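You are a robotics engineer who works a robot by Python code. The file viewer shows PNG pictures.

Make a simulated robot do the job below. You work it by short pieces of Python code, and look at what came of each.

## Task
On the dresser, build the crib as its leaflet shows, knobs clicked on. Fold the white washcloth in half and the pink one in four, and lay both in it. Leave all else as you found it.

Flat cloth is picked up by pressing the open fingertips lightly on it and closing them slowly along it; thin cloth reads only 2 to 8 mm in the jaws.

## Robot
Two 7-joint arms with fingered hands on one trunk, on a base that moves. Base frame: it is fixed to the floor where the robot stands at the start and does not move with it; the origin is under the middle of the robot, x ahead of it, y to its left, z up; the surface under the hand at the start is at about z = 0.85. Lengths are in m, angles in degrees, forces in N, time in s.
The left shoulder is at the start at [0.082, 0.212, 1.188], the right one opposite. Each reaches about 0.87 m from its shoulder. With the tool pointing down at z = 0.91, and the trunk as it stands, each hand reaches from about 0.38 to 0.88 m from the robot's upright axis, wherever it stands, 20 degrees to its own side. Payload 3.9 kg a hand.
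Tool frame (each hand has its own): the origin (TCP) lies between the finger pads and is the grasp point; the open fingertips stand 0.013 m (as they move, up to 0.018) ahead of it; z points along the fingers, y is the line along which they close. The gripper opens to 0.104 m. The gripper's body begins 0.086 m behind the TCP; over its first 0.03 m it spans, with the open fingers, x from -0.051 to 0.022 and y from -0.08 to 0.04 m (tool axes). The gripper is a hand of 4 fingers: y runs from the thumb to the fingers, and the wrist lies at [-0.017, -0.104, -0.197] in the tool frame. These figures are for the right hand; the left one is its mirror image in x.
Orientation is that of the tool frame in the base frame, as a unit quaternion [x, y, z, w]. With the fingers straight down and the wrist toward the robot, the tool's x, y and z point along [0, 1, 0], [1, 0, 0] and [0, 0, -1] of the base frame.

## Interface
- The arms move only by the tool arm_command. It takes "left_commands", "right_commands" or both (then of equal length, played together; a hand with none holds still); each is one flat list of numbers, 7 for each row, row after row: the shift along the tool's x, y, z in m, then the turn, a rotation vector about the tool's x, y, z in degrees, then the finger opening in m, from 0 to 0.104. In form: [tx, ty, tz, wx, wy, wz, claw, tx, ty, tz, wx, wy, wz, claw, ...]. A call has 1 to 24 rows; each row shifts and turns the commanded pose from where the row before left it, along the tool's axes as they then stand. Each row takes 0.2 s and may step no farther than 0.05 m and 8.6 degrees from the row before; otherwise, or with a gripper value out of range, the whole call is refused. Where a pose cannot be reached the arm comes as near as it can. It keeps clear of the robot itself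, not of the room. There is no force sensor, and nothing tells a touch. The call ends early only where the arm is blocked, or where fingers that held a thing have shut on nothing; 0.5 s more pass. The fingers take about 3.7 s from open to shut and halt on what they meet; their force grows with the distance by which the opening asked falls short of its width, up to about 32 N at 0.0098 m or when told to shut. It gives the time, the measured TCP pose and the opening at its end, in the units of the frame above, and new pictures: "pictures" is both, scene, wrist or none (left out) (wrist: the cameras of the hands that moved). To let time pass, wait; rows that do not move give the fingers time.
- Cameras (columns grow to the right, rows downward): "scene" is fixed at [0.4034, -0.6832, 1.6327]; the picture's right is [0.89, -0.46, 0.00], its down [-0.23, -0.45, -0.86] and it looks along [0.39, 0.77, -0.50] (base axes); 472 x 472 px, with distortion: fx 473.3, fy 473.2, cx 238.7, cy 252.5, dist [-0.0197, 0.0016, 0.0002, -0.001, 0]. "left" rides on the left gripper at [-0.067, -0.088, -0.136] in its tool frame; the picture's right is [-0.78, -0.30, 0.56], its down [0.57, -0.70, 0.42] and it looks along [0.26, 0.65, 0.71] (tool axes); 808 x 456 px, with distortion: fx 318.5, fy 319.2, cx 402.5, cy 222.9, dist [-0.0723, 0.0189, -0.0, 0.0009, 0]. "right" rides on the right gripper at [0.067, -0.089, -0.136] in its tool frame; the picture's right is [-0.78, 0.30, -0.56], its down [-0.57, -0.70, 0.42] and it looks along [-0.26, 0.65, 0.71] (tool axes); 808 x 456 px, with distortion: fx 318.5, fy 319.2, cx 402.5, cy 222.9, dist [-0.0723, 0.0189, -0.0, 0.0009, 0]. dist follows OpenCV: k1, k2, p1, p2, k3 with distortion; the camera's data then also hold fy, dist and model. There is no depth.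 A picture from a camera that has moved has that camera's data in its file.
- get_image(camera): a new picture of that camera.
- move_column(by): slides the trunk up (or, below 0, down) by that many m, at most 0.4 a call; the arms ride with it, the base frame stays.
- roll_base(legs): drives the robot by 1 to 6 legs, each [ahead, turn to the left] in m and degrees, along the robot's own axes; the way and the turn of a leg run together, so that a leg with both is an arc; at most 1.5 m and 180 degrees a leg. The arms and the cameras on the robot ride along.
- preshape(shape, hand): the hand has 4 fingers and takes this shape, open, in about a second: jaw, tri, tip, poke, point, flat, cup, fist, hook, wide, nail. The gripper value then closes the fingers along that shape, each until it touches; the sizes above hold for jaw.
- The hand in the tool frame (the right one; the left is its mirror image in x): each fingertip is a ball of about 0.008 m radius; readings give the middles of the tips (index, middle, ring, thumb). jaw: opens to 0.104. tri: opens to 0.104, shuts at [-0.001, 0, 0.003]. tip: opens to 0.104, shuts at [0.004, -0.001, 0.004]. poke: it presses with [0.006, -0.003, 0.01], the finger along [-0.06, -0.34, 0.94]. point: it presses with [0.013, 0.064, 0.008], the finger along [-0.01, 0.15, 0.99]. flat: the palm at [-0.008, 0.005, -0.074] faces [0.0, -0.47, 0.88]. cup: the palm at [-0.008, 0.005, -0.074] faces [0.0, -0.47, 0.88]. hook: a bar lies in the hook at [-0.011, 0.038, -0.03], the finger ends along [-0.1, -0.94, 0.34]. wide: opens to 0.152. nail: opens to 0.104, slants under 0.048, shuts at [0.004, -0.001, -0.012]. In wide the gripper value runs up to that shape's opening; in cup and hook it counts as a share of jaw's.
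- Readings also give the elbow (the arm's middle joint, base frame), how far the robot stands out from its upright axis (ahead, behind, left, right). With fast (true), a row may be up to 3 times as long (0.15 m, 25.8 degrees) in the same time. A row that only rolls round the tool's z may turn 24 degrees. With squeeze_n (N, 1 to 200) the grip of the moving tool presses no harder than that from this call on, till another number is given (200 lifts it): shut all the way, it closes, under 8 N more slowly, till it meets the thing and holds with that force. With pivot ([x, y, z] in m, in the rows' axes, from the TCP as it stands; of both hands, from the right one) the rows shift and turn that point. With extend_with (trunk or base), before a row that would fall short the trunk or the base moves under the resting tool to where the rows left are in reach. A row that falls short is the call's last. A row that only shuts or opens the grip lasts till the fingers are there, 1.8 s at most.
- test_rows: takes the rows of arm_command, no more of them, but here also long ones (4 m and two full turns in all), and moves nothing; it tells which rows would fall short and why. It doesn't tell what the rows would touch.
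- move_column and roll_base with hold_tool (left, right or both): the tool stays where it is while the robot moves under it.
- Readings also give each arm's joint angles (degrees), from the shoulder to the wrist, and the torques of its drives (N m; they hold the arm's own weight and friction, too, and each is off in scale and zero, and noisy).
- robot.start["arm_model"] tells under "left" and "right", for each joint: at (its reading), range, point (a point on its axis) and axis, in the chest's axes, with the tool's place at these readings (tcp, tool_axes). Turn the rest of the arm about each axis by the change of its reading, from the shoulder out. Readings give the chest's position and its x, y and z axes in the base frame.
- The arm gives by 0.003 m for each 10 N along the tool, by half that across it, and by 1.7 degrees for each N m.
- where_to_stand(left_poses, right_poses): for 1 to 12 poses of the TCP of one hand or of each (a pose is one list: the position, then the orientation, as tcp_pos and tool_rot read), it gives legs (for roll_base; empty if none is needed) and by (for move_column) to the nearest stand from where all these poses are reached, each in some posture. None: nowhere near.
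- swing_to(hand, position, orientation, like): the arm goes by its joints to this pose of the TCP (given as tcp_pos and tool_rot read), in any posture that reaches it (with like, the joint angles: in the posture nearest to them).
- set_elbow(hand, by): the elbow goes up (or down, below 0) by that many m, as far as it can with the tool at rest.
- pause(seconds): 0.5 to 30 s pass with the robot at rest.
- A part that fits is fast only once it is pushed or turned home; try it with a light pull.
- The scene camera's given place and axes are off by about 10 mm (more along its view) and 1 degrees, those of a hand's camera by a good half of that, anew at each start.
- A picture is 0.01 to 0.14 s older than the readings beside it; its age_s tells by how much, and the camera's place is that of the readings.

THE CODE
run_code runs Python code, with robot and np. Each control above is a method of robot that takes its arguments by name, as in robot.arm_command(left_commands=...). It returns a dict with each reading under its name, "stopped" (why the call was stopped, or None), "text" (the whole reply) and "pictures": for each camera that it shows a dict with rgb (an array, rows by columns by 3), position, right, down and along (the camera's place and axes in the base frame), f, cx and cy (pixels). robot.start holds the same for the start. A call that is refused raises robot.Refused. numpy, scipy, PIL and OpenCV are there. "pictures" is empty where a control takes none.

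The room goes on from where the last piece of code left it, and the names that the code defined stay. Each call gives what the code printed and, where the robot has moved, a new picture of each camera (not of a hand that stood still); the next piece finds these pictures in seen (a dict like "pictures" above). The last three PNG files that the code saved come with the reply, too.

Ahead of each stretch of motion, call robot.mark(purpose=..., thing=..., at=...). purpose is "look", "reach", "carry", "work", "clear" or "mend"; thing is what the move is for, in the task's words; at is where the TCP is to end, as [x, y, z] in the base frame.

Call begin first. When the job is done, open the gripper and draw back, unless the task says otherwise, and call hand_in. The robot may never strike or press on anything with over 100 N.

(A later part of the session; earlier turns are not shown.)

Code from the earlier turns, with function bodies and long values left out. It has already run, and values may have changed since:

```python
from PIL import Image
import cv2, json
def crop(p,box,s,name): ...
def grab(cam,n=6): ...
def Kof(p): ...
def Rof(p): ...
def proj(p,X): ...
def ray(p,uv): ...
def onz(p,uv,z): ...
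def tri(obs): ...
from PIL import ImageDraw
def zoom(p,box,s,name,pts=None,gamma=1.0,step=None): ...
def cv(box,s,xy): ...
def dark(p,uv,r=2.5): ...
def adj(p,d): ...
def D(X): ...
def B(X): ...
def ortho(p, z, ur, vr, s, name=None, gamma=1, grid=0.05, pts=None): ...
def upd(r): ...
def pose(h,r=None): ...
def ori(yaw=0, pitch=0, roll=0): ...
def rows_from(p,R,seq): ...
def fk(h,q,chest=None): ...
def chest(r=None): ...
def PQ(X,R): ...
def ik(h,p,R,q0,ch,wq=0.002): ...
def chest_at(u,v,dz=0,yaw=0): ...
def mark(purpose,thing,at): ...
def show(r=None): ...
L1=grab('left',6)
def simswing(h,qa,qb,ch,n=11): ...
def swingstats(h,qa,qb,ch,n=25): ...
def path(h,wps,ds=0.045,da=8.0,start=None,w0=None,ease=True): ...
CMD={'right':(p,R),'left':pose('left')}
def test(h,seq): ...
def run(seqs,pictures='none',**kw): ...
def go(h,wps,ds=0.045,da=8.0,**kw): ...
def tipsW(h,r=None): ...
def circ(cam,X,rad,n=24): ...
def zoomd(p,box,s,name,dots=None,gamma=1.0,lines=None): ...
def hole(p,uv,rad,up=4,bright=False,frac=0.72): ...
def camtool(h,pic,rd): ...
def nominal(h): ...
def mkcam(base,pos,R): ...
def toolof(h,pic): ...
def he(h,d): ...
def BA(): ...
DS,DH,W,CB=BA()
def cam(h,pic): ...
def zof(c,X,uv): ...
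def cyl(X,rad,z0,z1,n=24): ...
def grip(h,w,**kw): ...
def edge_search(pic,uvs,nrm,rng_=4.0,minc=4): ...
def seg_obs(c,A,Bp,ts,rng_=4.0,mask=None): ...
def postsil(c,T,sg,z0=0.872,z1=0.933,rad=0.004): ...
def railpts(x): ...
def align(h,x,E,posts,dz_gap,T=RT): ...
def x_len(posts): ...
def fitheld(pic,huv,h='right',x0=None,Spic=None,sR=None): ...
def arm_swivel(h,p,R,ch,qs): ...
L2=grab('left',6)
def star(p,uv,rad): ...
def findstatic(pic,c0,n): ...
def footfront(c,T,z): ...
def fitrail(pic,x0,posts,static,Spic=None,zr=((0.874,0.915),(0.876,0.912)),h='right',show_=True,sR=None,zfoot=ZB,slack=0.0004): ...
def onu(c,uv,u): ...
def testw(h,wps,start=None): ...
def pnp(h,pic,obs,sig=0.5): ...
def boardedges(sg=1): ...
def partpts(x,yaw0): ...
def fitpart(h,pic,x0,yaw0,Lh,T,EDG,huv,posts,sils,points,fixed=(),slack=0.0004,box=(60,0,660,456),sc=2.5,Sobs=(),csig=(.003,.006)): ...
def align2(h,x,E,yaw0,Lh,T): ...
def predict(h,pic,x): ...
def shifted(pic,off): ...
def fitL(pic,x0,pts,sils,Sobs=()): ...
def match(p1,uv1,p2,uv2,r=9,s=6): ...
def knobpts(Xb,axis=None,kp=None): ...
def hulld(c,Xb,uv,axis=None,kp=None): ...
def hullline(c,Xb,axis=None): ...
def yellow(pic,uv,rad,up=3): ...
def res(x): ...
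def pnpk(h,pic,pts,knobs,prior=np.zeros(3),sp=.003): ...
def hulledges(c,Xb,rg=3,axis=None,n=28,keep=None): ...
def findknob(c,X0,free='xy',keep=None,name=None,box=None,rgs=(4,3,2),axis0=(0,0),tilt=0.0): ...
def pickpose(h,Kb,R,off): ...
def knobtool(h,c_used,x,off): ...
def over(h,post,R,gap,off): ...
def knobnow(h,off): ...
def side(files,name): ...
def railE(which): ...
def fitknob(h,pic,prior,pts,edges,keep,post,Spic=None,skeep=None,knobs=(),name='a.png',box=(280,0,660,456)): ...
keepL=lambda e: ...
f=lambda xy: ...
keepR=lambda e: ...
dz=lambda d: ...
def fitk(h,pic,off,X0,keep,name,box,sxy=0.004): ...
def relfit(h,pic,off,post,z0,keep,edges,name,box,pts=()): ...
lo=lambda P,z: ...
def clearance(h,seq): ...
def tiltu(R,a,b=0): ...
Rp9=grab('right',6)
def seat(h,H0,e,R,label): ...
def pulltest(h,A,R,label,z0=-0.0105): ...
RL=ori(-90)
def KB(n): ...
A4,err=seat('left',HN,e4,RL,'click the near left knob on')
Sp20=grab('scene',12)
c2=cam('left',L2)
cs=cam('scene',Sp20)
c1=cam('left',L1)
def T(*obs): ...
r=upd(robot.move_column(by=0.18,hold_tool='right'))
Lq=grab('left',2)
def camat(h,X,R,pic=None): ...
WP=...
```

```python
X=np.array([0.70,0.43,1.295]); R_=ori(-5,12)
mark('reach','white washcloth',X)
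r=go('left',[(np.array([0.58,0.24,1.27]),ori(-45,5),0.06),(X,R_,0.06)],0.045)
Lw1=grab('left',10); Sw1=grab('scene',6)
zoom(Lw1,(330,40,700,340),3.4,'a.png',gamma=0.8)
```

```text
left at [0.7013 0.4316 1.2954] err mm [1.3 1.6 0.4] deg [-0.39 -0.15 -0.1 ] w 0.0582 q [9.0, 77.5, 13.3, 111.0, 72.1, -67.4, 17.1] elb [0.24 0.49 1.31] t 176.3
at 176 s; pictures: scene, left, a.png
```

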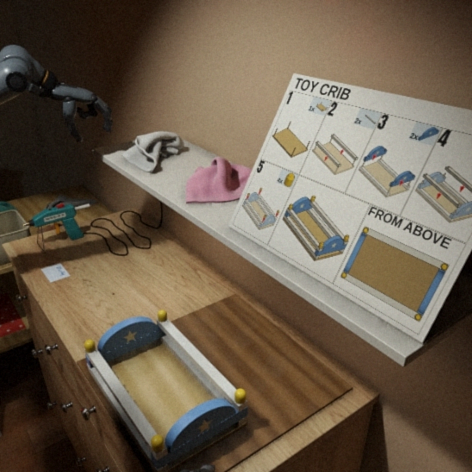

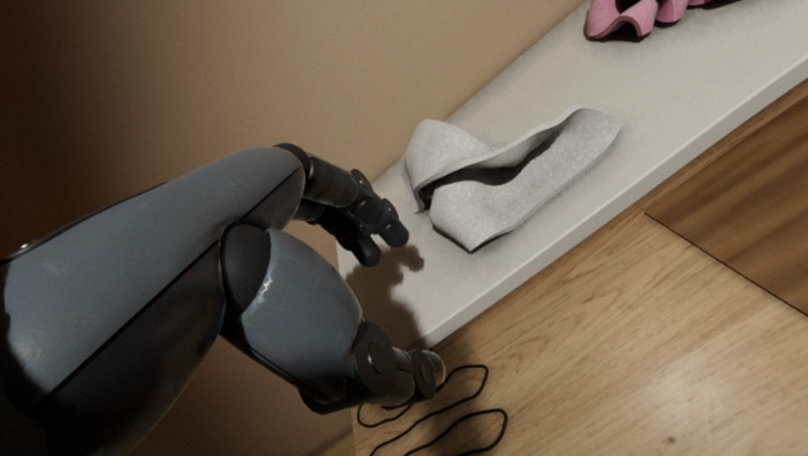

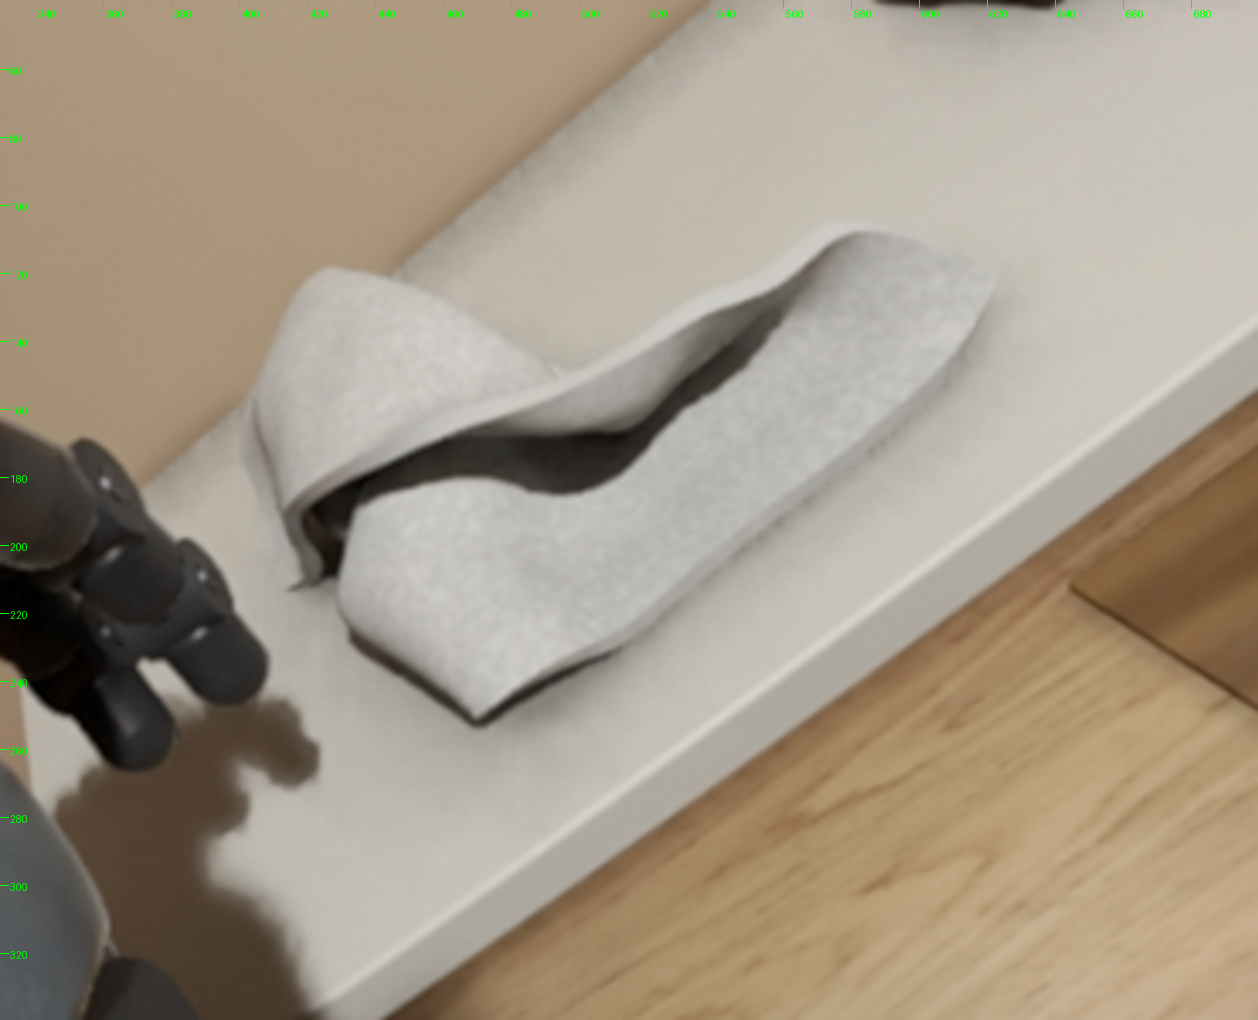

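```python
Lw1=grab('left',24)
def enh(p,box,s,name,lo=None,hi=None,sharp=1.0,dots=None,lines=None):
    a=p['rgb'].astype(np.float32); g=cv2.GaussianBlur(a,(0,0),1.5); a=a+sharp*(a-g)
    sub=a[box[1]:box[3],box[0]:box[2]]; lo=np.percentile(sub,2) if lo is None else lo; hi=np.percentile(sub,99.8) if hi is None else hi
    a=np.clip((a-lo)/(hi-lo),0,1)*255; zoomd(a.astype(np.uint8),box,s,name,dots=dots,lines=lines)
enh(Lw1,(390,140,520,270),9,'a.png',lo=60); enh(Lw1,(510,85,640,215),9,'b.png',lo=110)
```

```text
at 176 s; pictures: a.png, b.png
```

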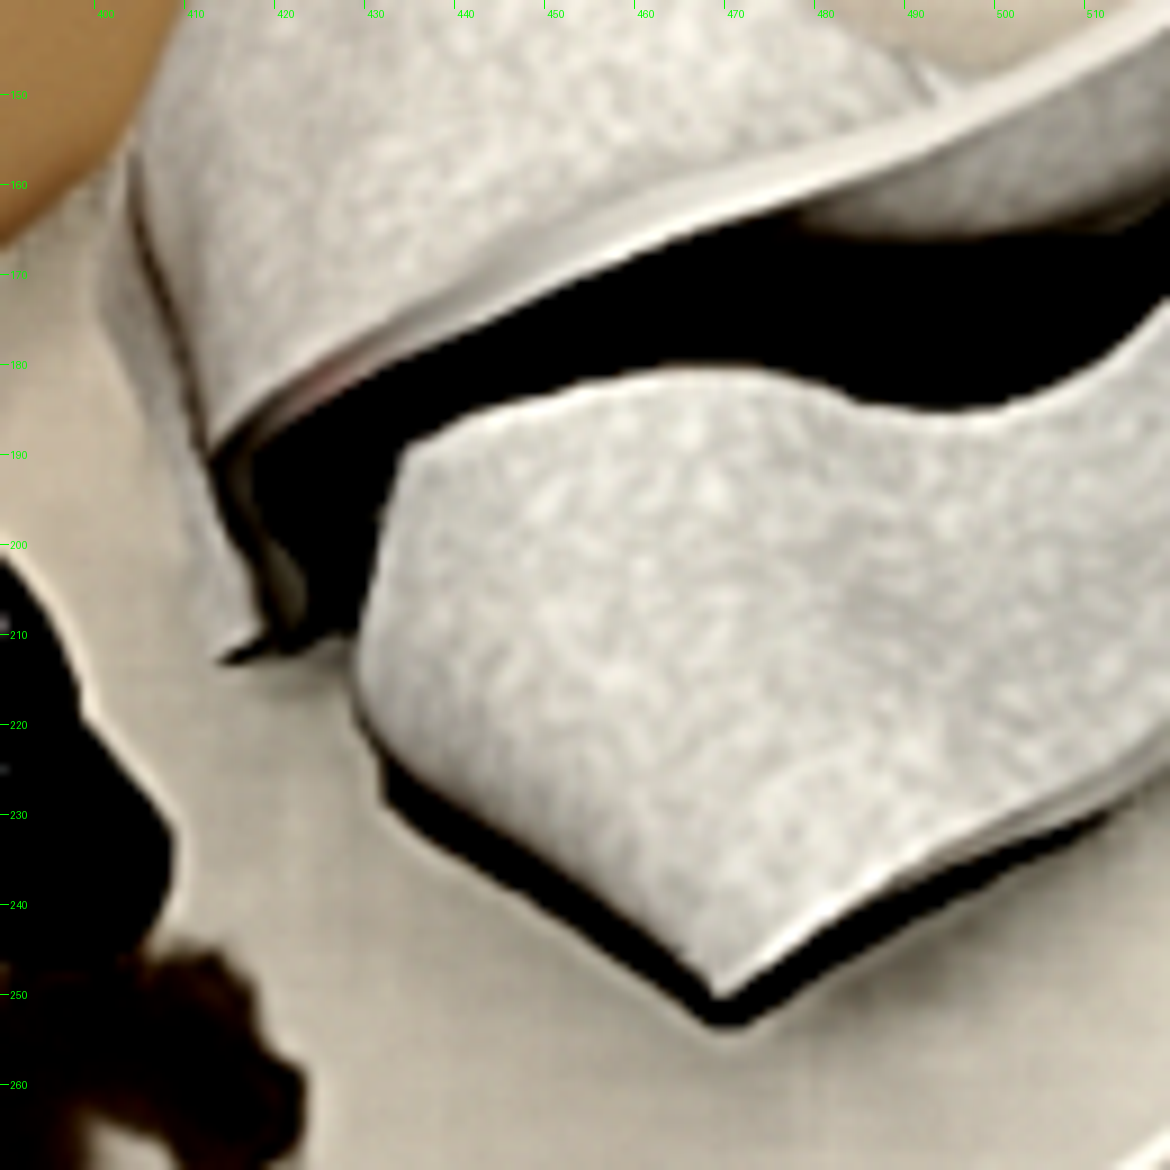

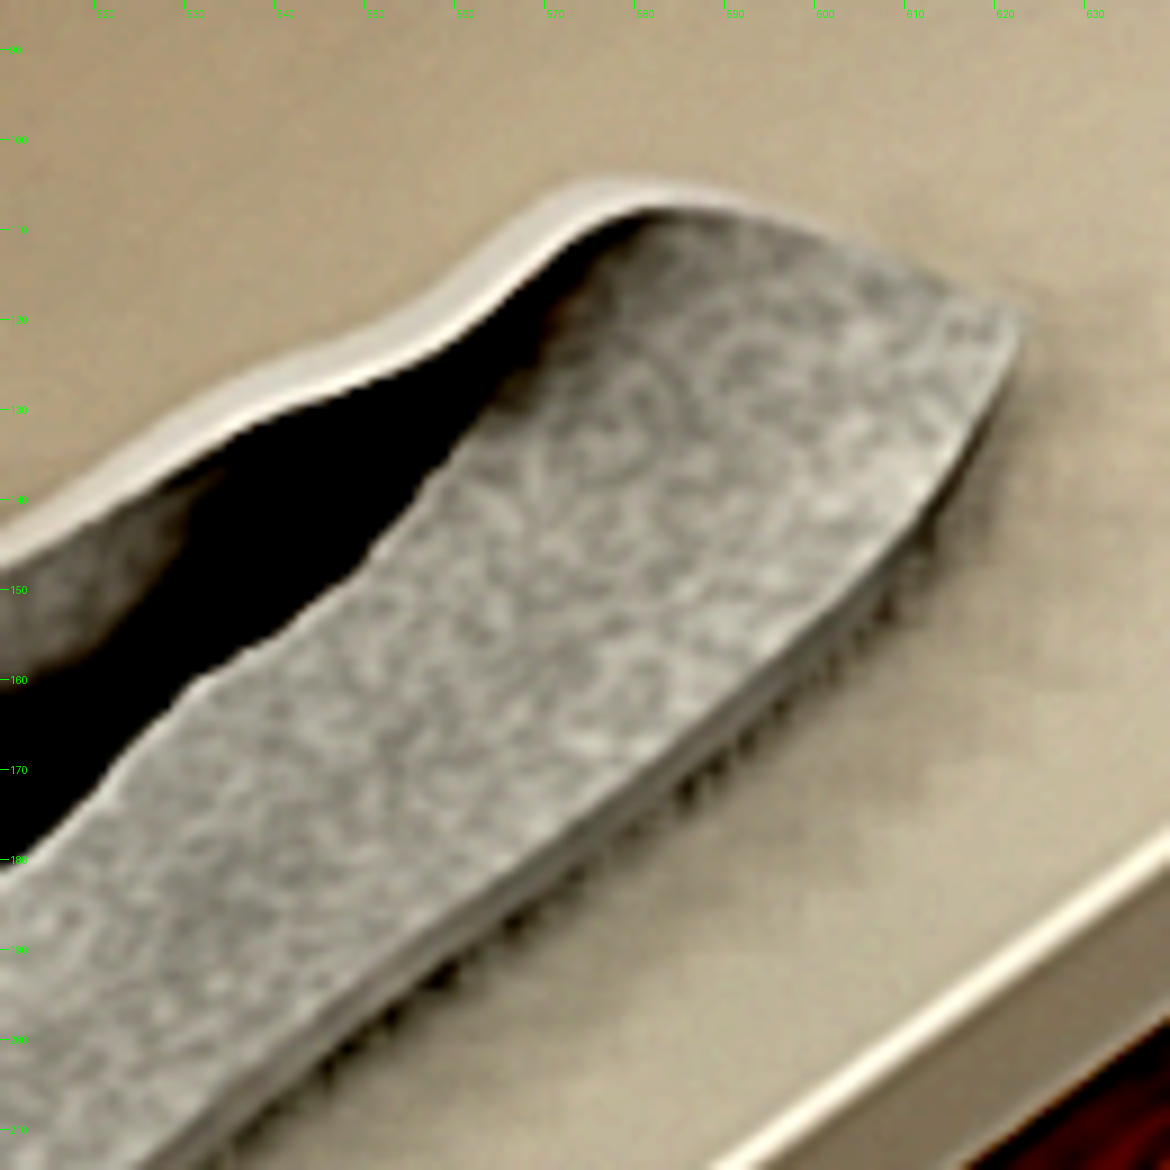

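```python
cw=cam('left',Lw1); cs=cam('scene',Sw1)
for nm,X,uv in (('W1',WP[0],(469.8,250)),('W2',WP[1],(623,120))): print(nm,(proj(cw,B(X))[0]-uv).round(1))
T((cs,(121.3,154.3)),(cw,(469.8,250)));T((cs,(151,171)),(cw,(623,120))); T((c2,(529.5,271.5)),(cw,(623,120)))
print('W6',D(onz(cw,np.array([414,212.]),1.223)).round(3))
# shelf edge check
ed=proj(cw,B(np.array([[0.718,v_,1.221] for v_ in np.linspace(0.15,0.46,20)])))
# hem curve by matching the scene polyline
hs=np.array([(151,171),(153.3,167.5),(154.8,163),(154.8,159.5),(152.5,157),(147,154),(143,149.5),(138,144.5),(135.5,141),(136.3,136.5)])
hl=np.array([(623,120),(606,113),(592,108),(580,105.5),(570,110),(557,123),(537,130),(510,146),(490,156),(465,162),(435,177),(416,189),(417,199),(421,209),(414,212)])
def dens(P,n=300):
    s=np.r_[0,np.cumsum(np.linalg.norm(np.diff(P,axis=0),axis=1))]; t=np.linspace(0,s[-1],n); return np.stack([np.interp(t,s,P[:,i]) for i in range(P.shape[1])],1)
h2=dens(np.array([(529.5,271.5),(521,264),(511,260.5),(505,265),(497,273),(483,279),(468,288),(452,289),(432,289.5)]))
for uv in hl[:12]:
    d_=ray(cw,uv.astype(float)); Xs=cw['position']+np.outer(np.linspace(0.15,0.35,400),d_)
    e1=np.linalg.norm(proj(cs,Xs)[:,None]-dens(hs)[None],axis=2).min(1); e2=np.linalg.norm(proj(c2,Xs)[:,None]-h2[None],axis=2).min(1)
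    i=np.argmin((2*e1)**2+e2**2); print(uv,D(Xs[i]).round(4),e1[i].round(1),e2[i].round(1))
zoomd(Lw1,(380,60,808,380),2.8,'a.png',lines=[ed],gamma=1)
```

```text
W1 [2.3 1.2]
W2 [-0.3  6.9]
[0.7541 0.395  1.234 ] [[0.2, -0.2], [0.6, 0.8]]
[0.7658 0.2533 1.2295] [[0.4, -0.6], [1.8, 2.0]]
[0.7623 0.2558 1.2349] [[-0.4, -0.2], [1.1, 0.1]]
W6 [0.855 0.422 1.223]
[623. 120.] [0.7666 0.2536 1.2314] 0.3 1.8
[606. 113.] [0.7755 0.2581 1.2386] 0.2 0.6
[592. 108.] [0.7814 0.2629 1.2454] 0.1 0.6
[580.  105.5] [0.7832 0.2694 1.2527] 0.4 0.9
[570. 110.] [0.7824 0.2775 1.2558] 0.7 0.0
[557. 123.] [0.7792 0.291  1.2566] 0.2 0.1
[537. 130.] [0.7746 0.3072 1.2663] 0.2 0.4
[510. 146.] [0.7756 0.3279 1.2695] 0.1 0.1
[490. 156.] [0.7748 0.343  1.2742] 0.3 0.5
[465. 162.] [0.7817 0.3583 1.2789] 0.3 0.7
[435. 177.] [0.7949 0.3814 1.277 ] 0.3 0.2
[416. 189.] [0.8049 0.3992 1.2734] 1.4 0.7
at 176 s; pictures: a.png
```

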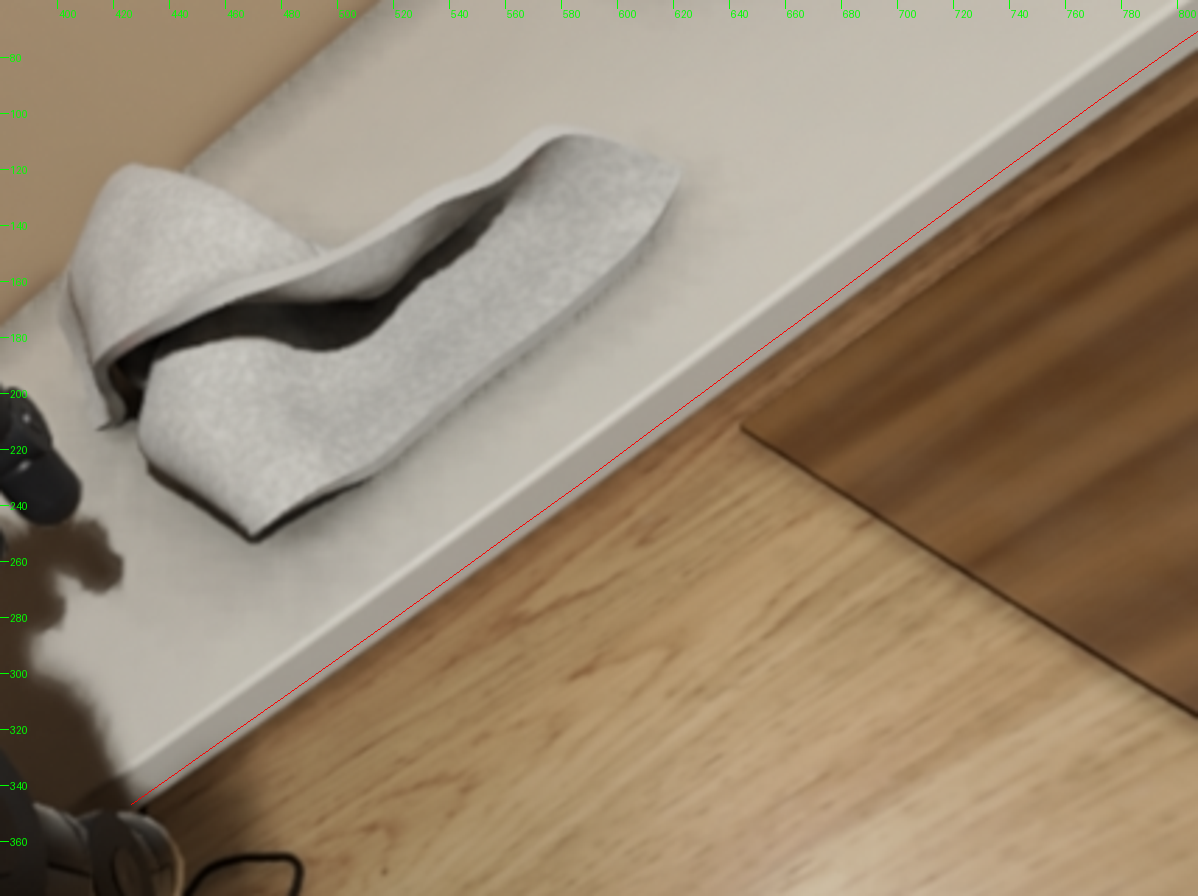

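```python
def bright_line(c,pic,u0,z0,vs,rg=14):
    g=cv2.GaussianBlur(pic['rgb'].astype(np.float32).mean(2),(0,0),0.6); out=[]
    for v_ in vs:
        uv=proj(c,B([u0,v_,z0]))[0]; t=proj(c,B([u0,v_+0.001,z0]))[0]-uv; t/=np.linalg.norm(t); n=np.array([-t[1],t[0]])
        if (proj(c,B([u0,v_,z0-0.001]))[0]-uv)@n<0: n=-n
        ts=np.arange(-rg,rg,0.25); pr=0
        for k in range(-3,4):
            P=(uv+k*t+np.outer(ts,n)).astype(np.float32); pr=pr+cv2.remap(g,P[None,:,0],P[None,:,1],cv2.INTER_CUBIC)[0]/7
        out.append((uv,n,ts,pr))
    return out
import matplotlib; matplotlib.use('Agg'); import matplotlib.pyplot as plt
fig,ax=plt.subplots(2,2,figsize=(12,9))
views=[('scene',cs,Sw1,[0.15,0.22,0.3]),('Lw1',cw,Lw1,[0.22,0.28,0.35]),('L1',c1,L1,[0.17,0.2,0.24]),('L2',c2,L2,[0.17,0.22,0.3])]
for a_,(nm,c,pic,vs) in zip(ax.ravel(),views):
    for uv,n,ts,pr in bright_line(c,pic,0.722,1.223,vs): a_.plot(ts,pr)
    X=np.array([0.722,vs[1],1.223]); uv,n,_,_=bright_line(c,pic,0.722,1.223,vs[1:2])[0]
    J=[(proj(c,B(X+d_))[0]-uv)@n for d_ in ([0.001,0,0],[0,0,0.001])]; a_.set_title(nm+' px/mm du,dz '+str(np.round(J,3))); a_.grid()
plt.savefig('a.png')
```

```text
Traceback (most recent call last):
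  File "code122", line 11, in <module>
    import matplotlib; matplotlib.use('Agg'); import matplotlib.pyplot as plt
    ^^^^^^^^^^^^^^^^^
ModuleNotFoundError: No module named 'matplotlib'
at 176 s; pictures: none, as the robot has not moved
```

```python
views=[('scene',cs,Sw1,[0.15,0.22,0.3]),('Lw1',cw,Lw1,[0.22,0.28,0.35]),('L1',c1,L1,[0.17,0.2,0.24]),('L2',c2,L2,[0.17,0.22,0.3])]
I=Image.new('RGB',(1160,900),'white'); d=ImageDraw.Draw(I)
for k,(nm,c,pic,vs) in enumerate(views):
    x0,y0=20+(k%2)*570,440+(k//2)*440
    for t in range(-14,15,2): d.line([(x0+(t+14)*20,y0),(x0+(t+14)*20,y0-400)],fill=(220,220,220)); d.text((x0+(t+14)*20,y0),str(t),fill='black')
    for (uv,n,ts,pr),col in zip(bright_line(c,pic,0.722,1.223,vs),('red','green','blue')): d.line([(x0+(t+14)*20,y0-(p-50)*2) for t,p in zip(ts,pr)],fill=col)
    X=np.array([0.722,vs[1],1.223]); uv,n,_,_=bright_line(c,pic,0.722,1.223,vs[1:2])[0]
    J=[(proj(c,B(X+np.array(d_)))[0]-uv)@n for d_ in ([0.001,0,0],[0,0,0.001])]; d.text((x0,y0-415),nm+' px/mm du,dz '+str(np.round(J,3)),fill='black'); print(nm,np.round(J,3))
I.save('a.png')
```

```text
scene [-0.297 -0.313]
Lw1 [-1.355 -0.99 ]
L1 [-0.855 -0.41 ]
L2 [-0.697 -0.232]
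at 176 s; pictures: a.png
```

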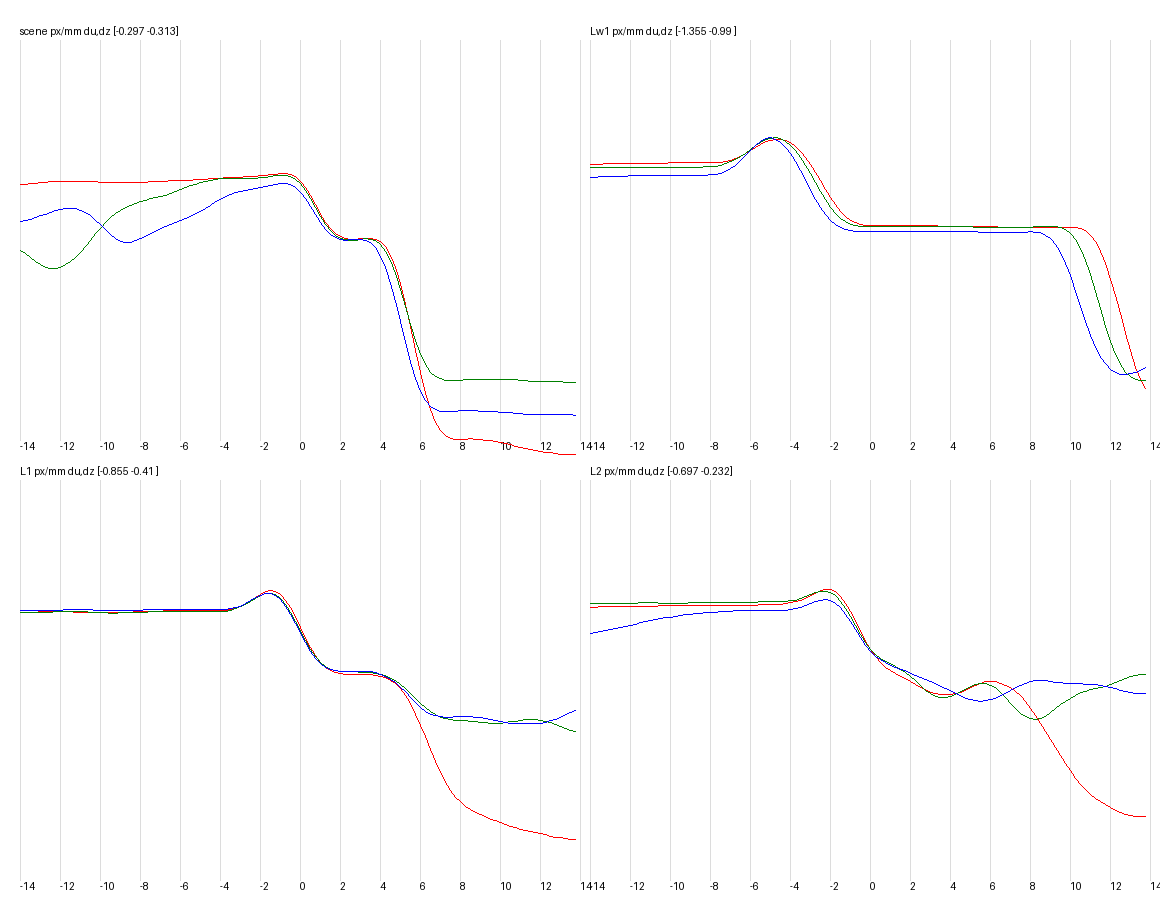

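```python
RW=tiltu(ori(-70),15)
GW=np.array([0.777,0.273,1.241])
X1=GW+np.array([-0.016,0.0,0.022])
sL=path('left',[(np.array([0.735,0.33,1.29]),tiltu(ori(-45),14),0.05),(X1,RW,0.044)],0.04); print(len(sL),test('left',sL+[(B(GW),RW,0.044)]),[float(clearance('left',[s])) for s in sL])
mark('reach','white washcloth',GW)
r=run({'left':sL}); print(r['left_joint torques'])
Lw2=grab('left',8); Sw2=grab('scene',8)
zoom(Lw2,(280,130,620,456),3.2,'a.png',gamma=0.8); zoom(Sw2,(100,100,220,200),9,'b.png',gamma=.8)
```

```text
9 every row is in reach [0.083, 0.082, 0.079, 0.071, 0.064, 0.056, 0.048, 0.04, 0.031]
left at [0.7613 0.2723 1.265 ] err mm [ 0.3 -0.7  2. ] deg [ 0.05  0.01 -0.19] w 0.0444 q [45.4, 61.9, -14.7, 93.4, 93.2, -80.0, -44.8] elb [0.38 0.44 1.3 ] t 178.7
[21.15, 13.64, 12.06, 4.82, -0.33, 0.95, 0.0]
at 179 s; pictures: scene, left, a.png, b.png
```

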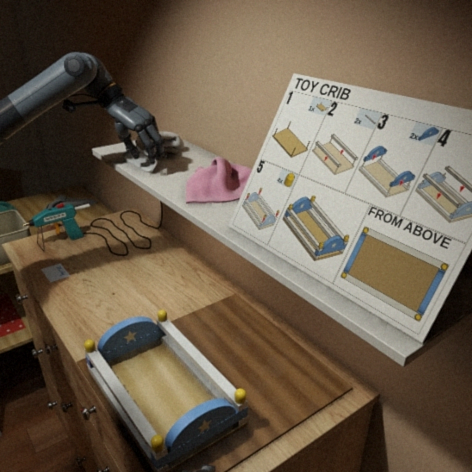

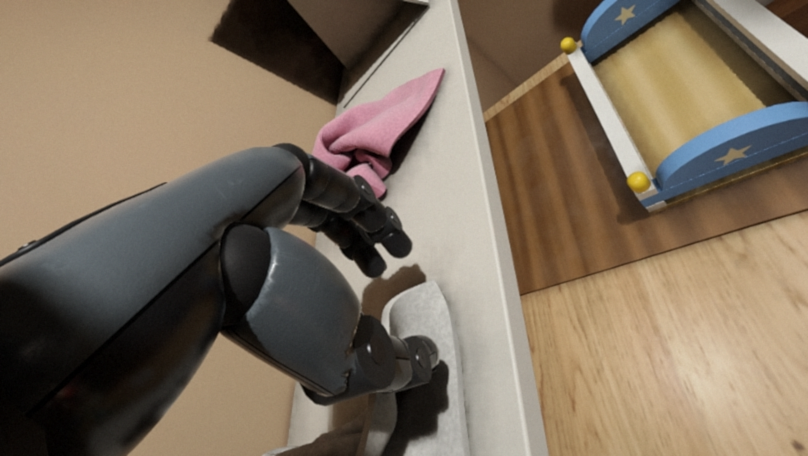

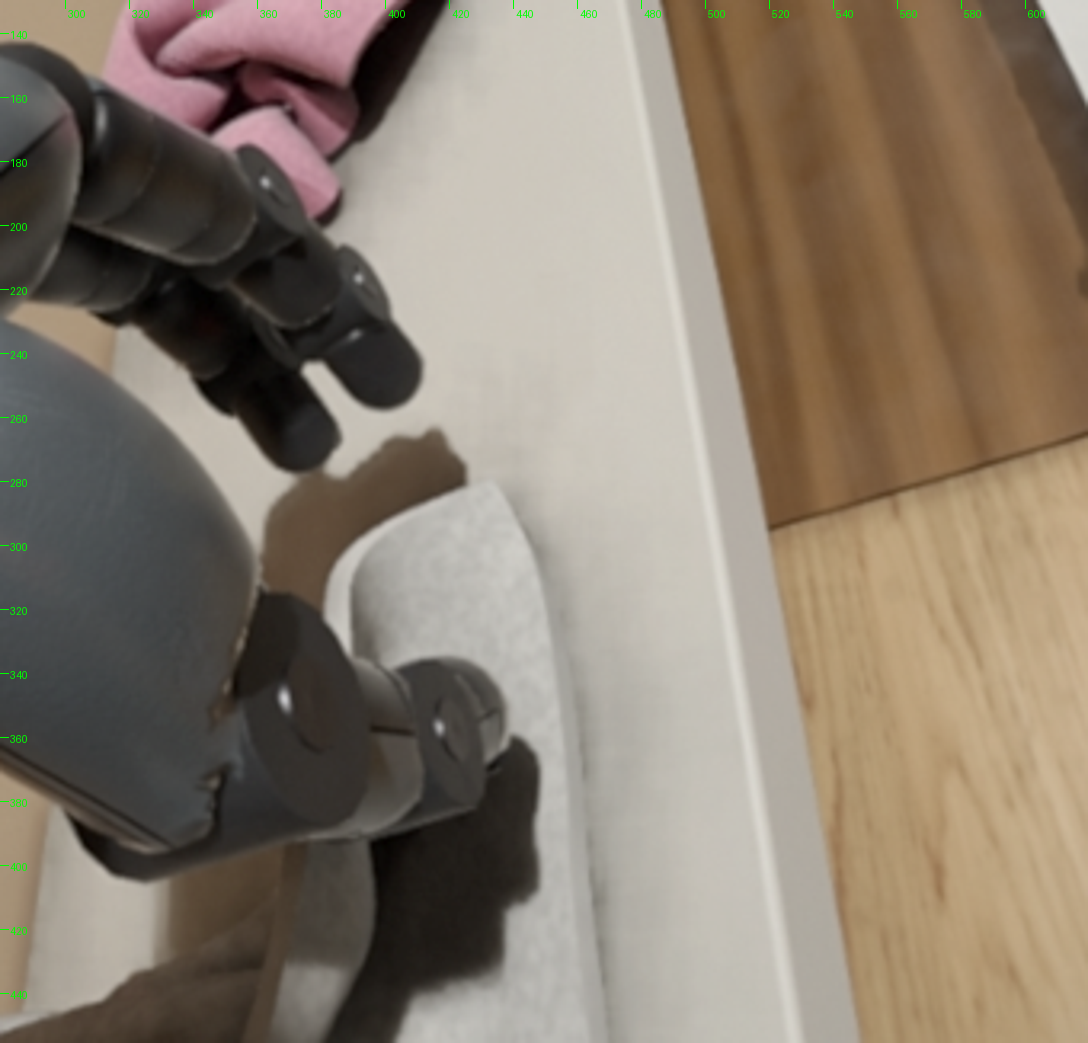

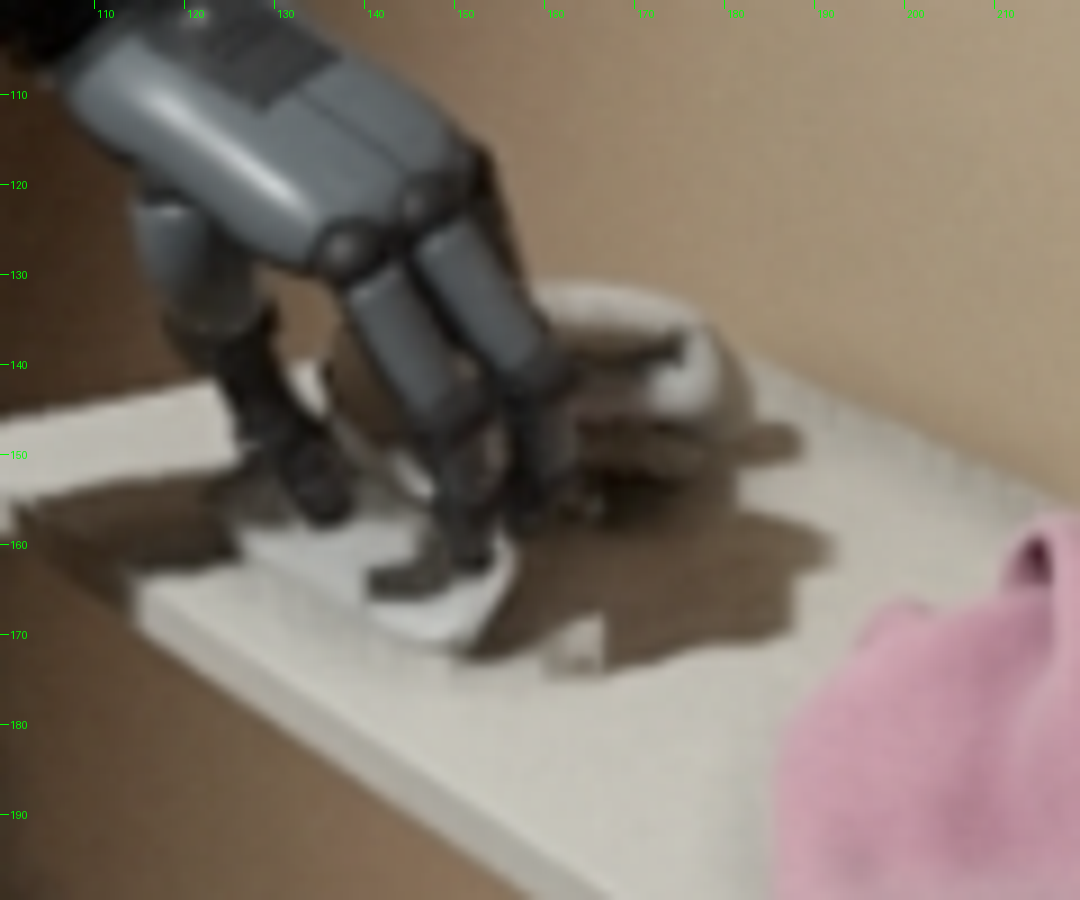

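```python
cw2=cam('left',Lw2)
T((cw,(623,120)),(cw2,(433,279.5)))
T((cs,(151,171)),(cw2,(433,279.5)))
T((cs,(185.5,201.7)),(cw2,(444.5,69.5)))
T((c2,(663.5,207.5)),(cw2,(444.5,69.5)))
for n,uv in (('FL',(638,182)),('FR',(569,45.5))): print(n,(proj(cw2,KB(n)+dz(0.012))[0]-uv).round(1))
for nm,c,pic,vs in [('Lw2',cw2,Lw2,[0.1,0.2,0.3])]:
    for (uv,n,ts,pr),v_ in zip(bright_line(c,pic,0.722,1.223,vs),vs):
        g=np.gradient(pr); k=(ts<6); X=np.array([0.722,v_,1.223])
        print(v_,ts[k][np.argmin(g[k])],np.round([(proj(c,B(X+np.array(d_)))[0]-uv)@n for d_ in ([0.001,0,0],[0,0,0.001])],2))
print(tipsW('left'))
```

```text
[0.7635 0.2557 1.2344] [[0.1, 0.0], [-0.1, 0.0]]
[0.766  0.2537 1.2292] [[0.4, -0.6], [2.8, 0.0]]
[0.7419 0.0583 1.2239] [[-0.2, 0.2], [-0.6, 0.0]]
[0.742  0.0568 1.2227] [[-0.0, -0.0], [0.0, -0.0]]
FL [-0.6  0.6]
FR [-1.7  0.8]
0.1 -1.0 [-1.11 -0.64]
0.2 -2.5 [-1.41 -0.82]
0.3 -4.75 [-1.88 -1.09]
[[0.70901841 0.37101079 1.26084768]
 [0.72632804 0.38132702 1.26682782]
 [0.70962934 0.4209227  1.32319443]
 [0.68650964 0.42939582 1.25962954]]
at 179 s; pictures: none, as the robot has not moved
```

```python
GW=np.array([0.776,0.274,1.2375])
r=go('left',[(GW+np.array([-0.006,0,0.008]),RW,0.044),(GW,RW,0.044)],0.008); print(r['left_joint torques'],r['left_fingertips'])
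Lw3=grab('left',8); Sw3=grab('scene',8)
zoom(Lw3,(300,200,520,456),4,'a.png',gamma=0.8); zoom(Sw3,(100,100,220,200),9,'b.png',gamma=.8)
```

```text
left at [0.7756 0.2739 1.2401] err mm [-0.4 -0.1  2.6] deg [0.02 0.   0.06] w 0.0444 q [45.5, 59.6, -16.6, 90.1, 91.4, -78.3, -47.5] elb [0.38 0.43 1.3 ] t 180.0
[22.0, 11.76, 10.42, 4.67, -0.28, 0.8, 0.02] [[-0.01, 0.03, 0.0045], [0.011, 0.03, 0.0036], [0.0303, -0.0076, -0.0533], [-0.0003, -0.0318, 0.0026]]
at 180 s; pictures: scene, left, a.png, b.png
```

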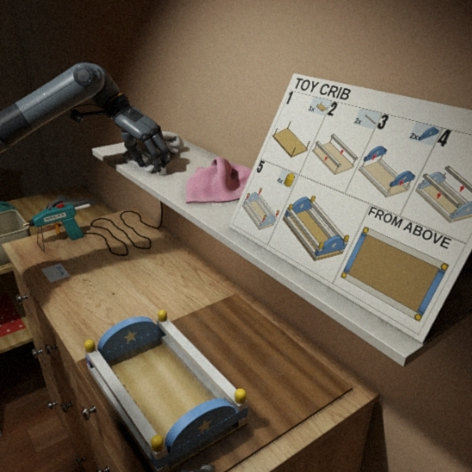

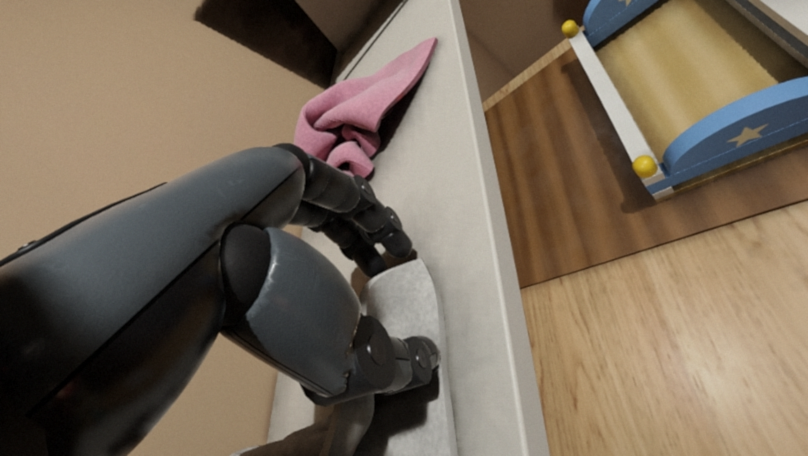

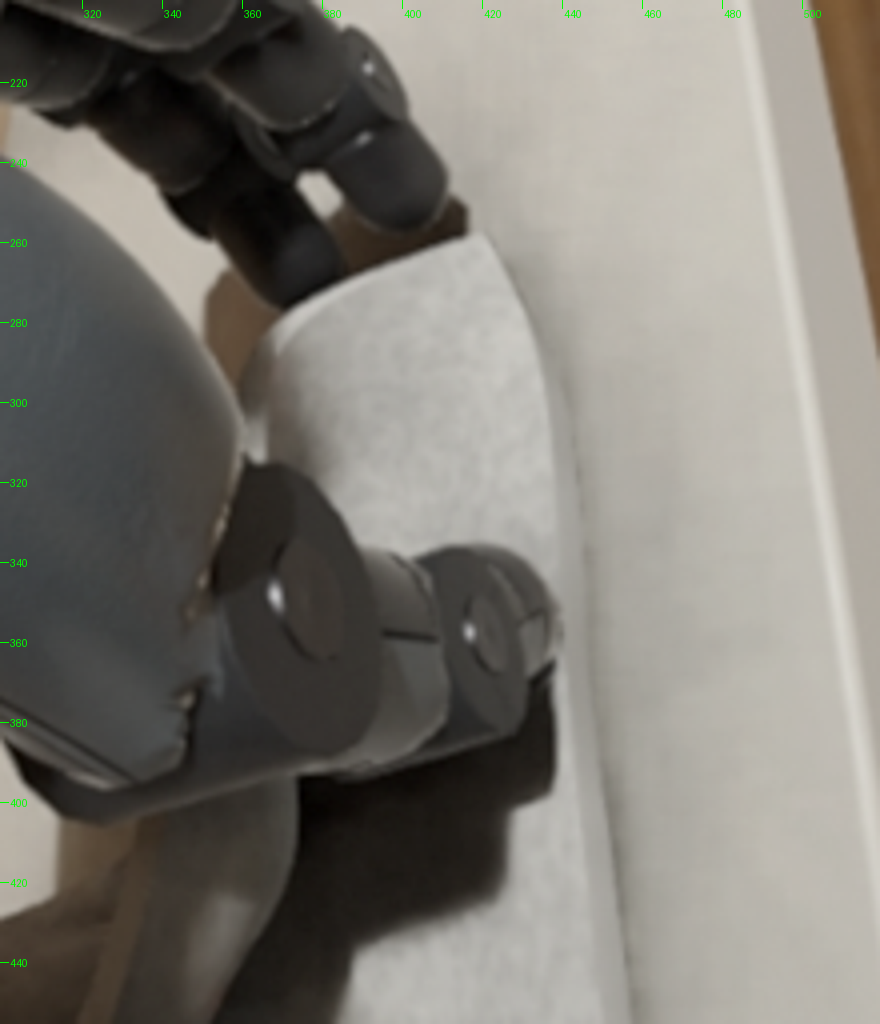

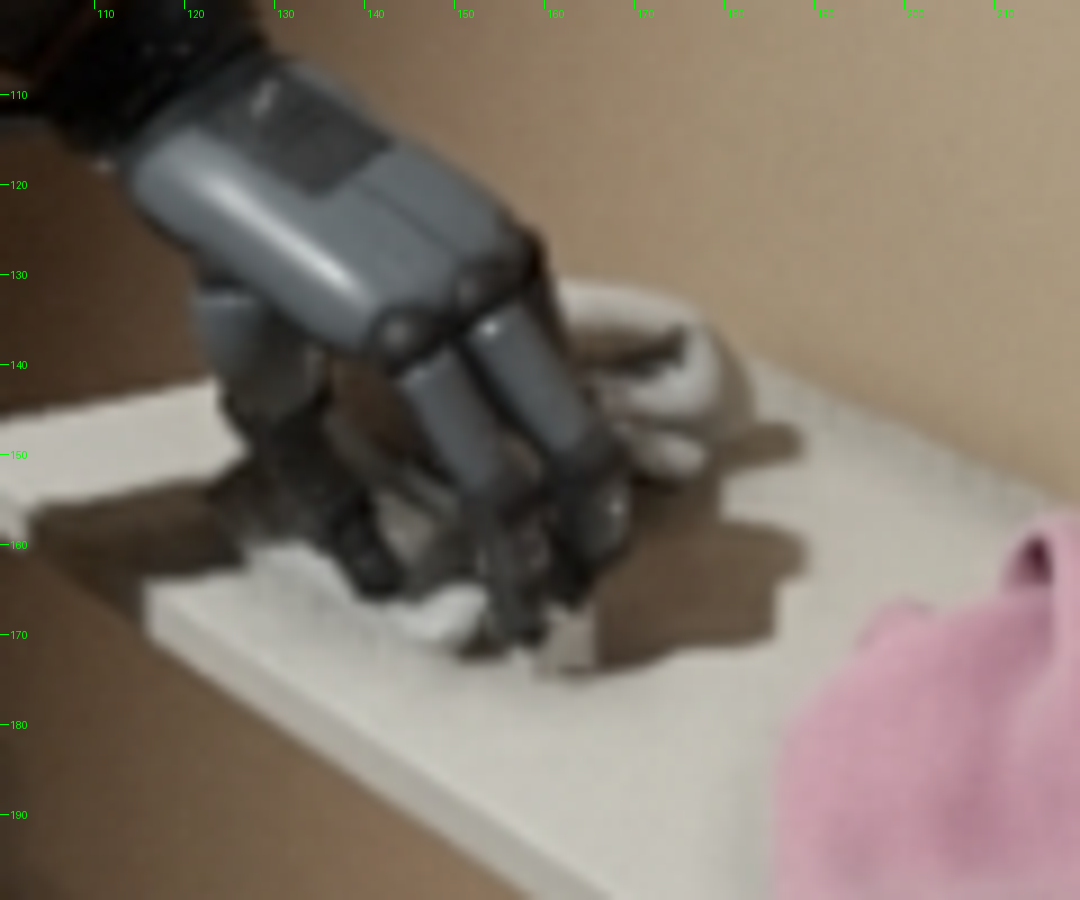

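```python
mark('work','pinch the corner of the white washcloth',GW)
r=run({'left':[(B(GW+dz(-0.001)),RW,0.025),(B(GW+dz(-0.001)),RW,0.0),(B(GW+dz(-0.001)),RW,0.0)]},squeeze_n=20); print(r['left_joint torques'],r['left_fingertips'])
Lw4=grab('left',8); Sw4=grab('scene',8)
zoom(Lw4,(300,200,520,456),4,'a.png',gamma=0.8); zoom(Sw4,(100,100,220,200),9,'b.png',gamma=.8)
```

```text
left at [0.776  0.2734 1.2398] err mm [ 0.  -0.6  3.3] deg [-0.08 -0.12  0.04] w 0.0 q [45.5, 59.5, -16.6, 89.9, 91.4, -78.2, -47.6] elb [0.38 0.43 1.3 ] t 182.8
[20.37, 12.76, 10.05, 4.18, -0.47, 0.33, -0.08] [[-0.0073, 0.0047, 0.0043], [0.0109, 0.0036, 0.0047], [0.0303, -0.0073, -0.0608], [0.0004, -0.0127, 0.0039]]
at 183 s; pictures: scene, left, a.png, b.png
```

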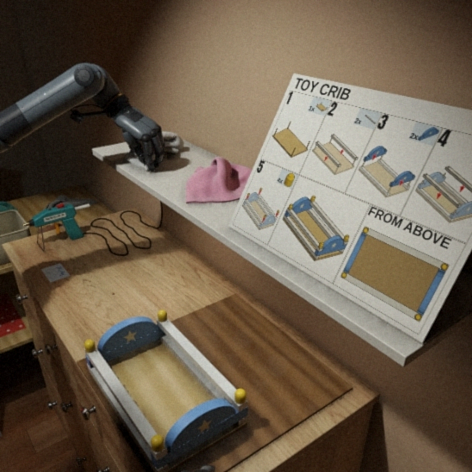

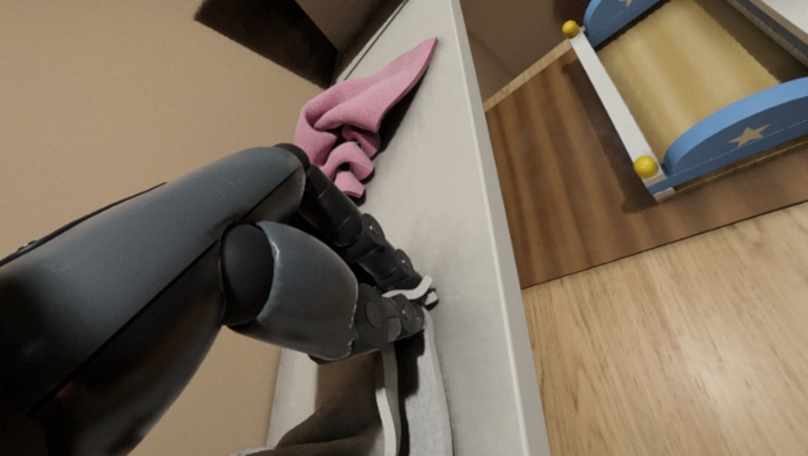

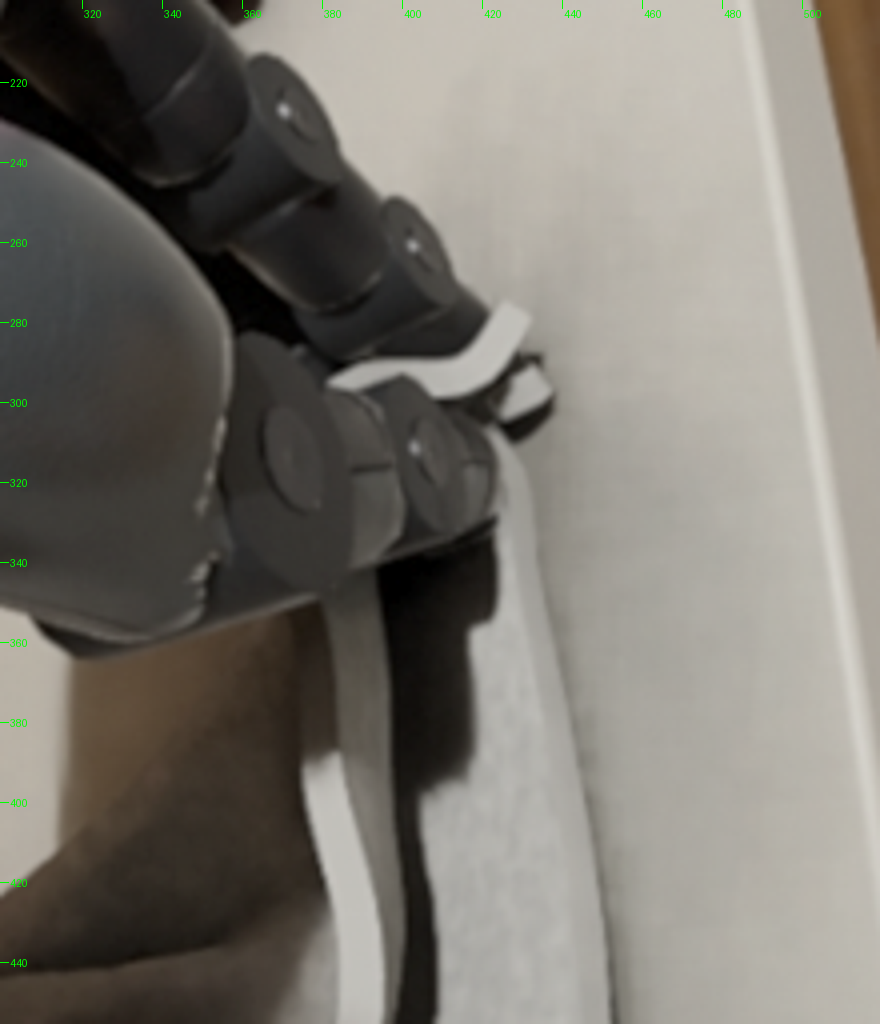

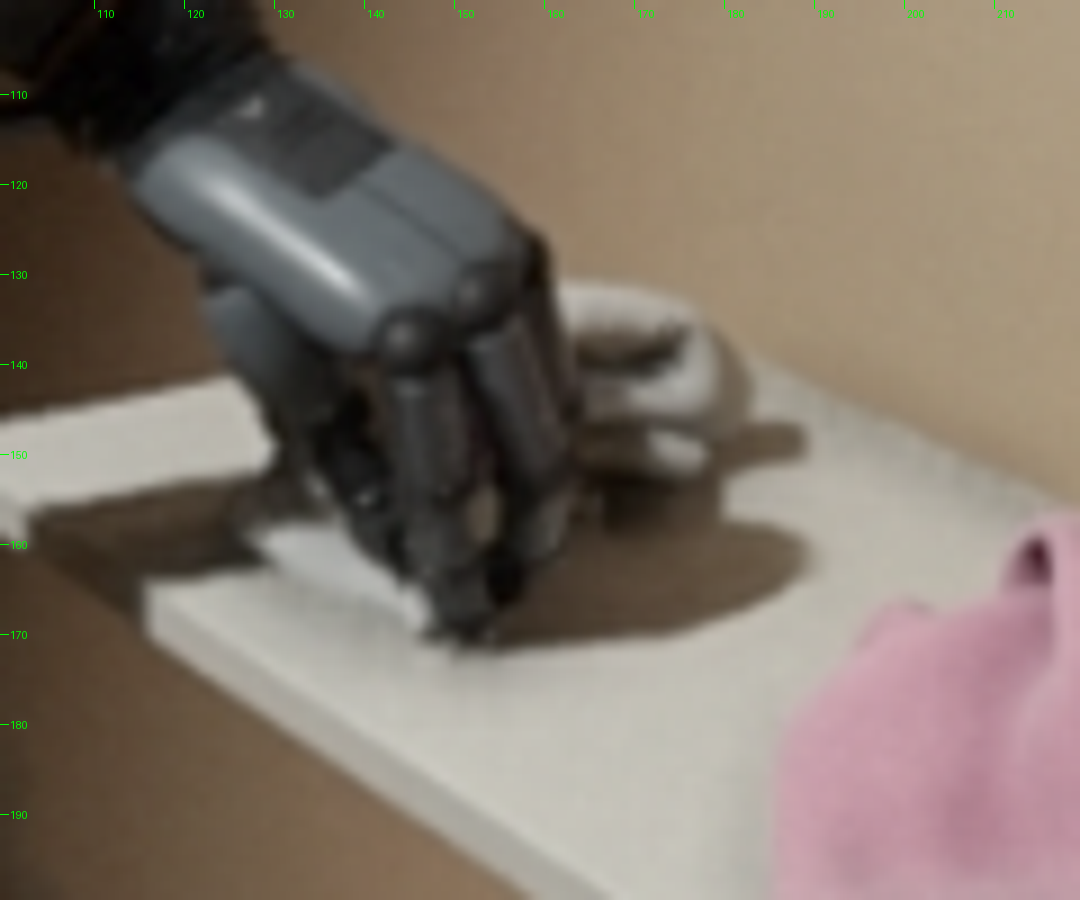

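```python
mark('carry','white washcloth off the shelf',GW+np.array([-0.02,0,0.06]))
r=go('left',[(GW+np.array([-0.002,0,0.015]),RW,0.0),(GW+np.array([-0.02,0,0.065]),RW,0.0)],0.015); print(r['left_fingertips'])
Lw5=grab('left',6); Sw5=grab('scene',8)
zoom(Lw5,(300,200,520,456),4,'a.png',gamma=0.8); zoom(Sw5,(90,80,220,200),8,'b.png',gamma=.8)
```

```text
left at [0.7554 0.2739 1.3051] err mm [-0.6 -0.1  2.6] deg [ 0.03 -0.11  0.06] w 0.0 q [49.4, 63.5, -14.1, 92.9, 95.2, -83.1, -42.7] elb [0.38 0.44 1.32] t 184.2
[[-0.0073, 0.0047, 0.0043], [0.0109, 0.0036, 0.0047], [0.0304, -0.0032, -0.0643], [0.0012, -0.0108, 0.0039]]
at 184 s; pictures: scene, left, a.png, b.png
```

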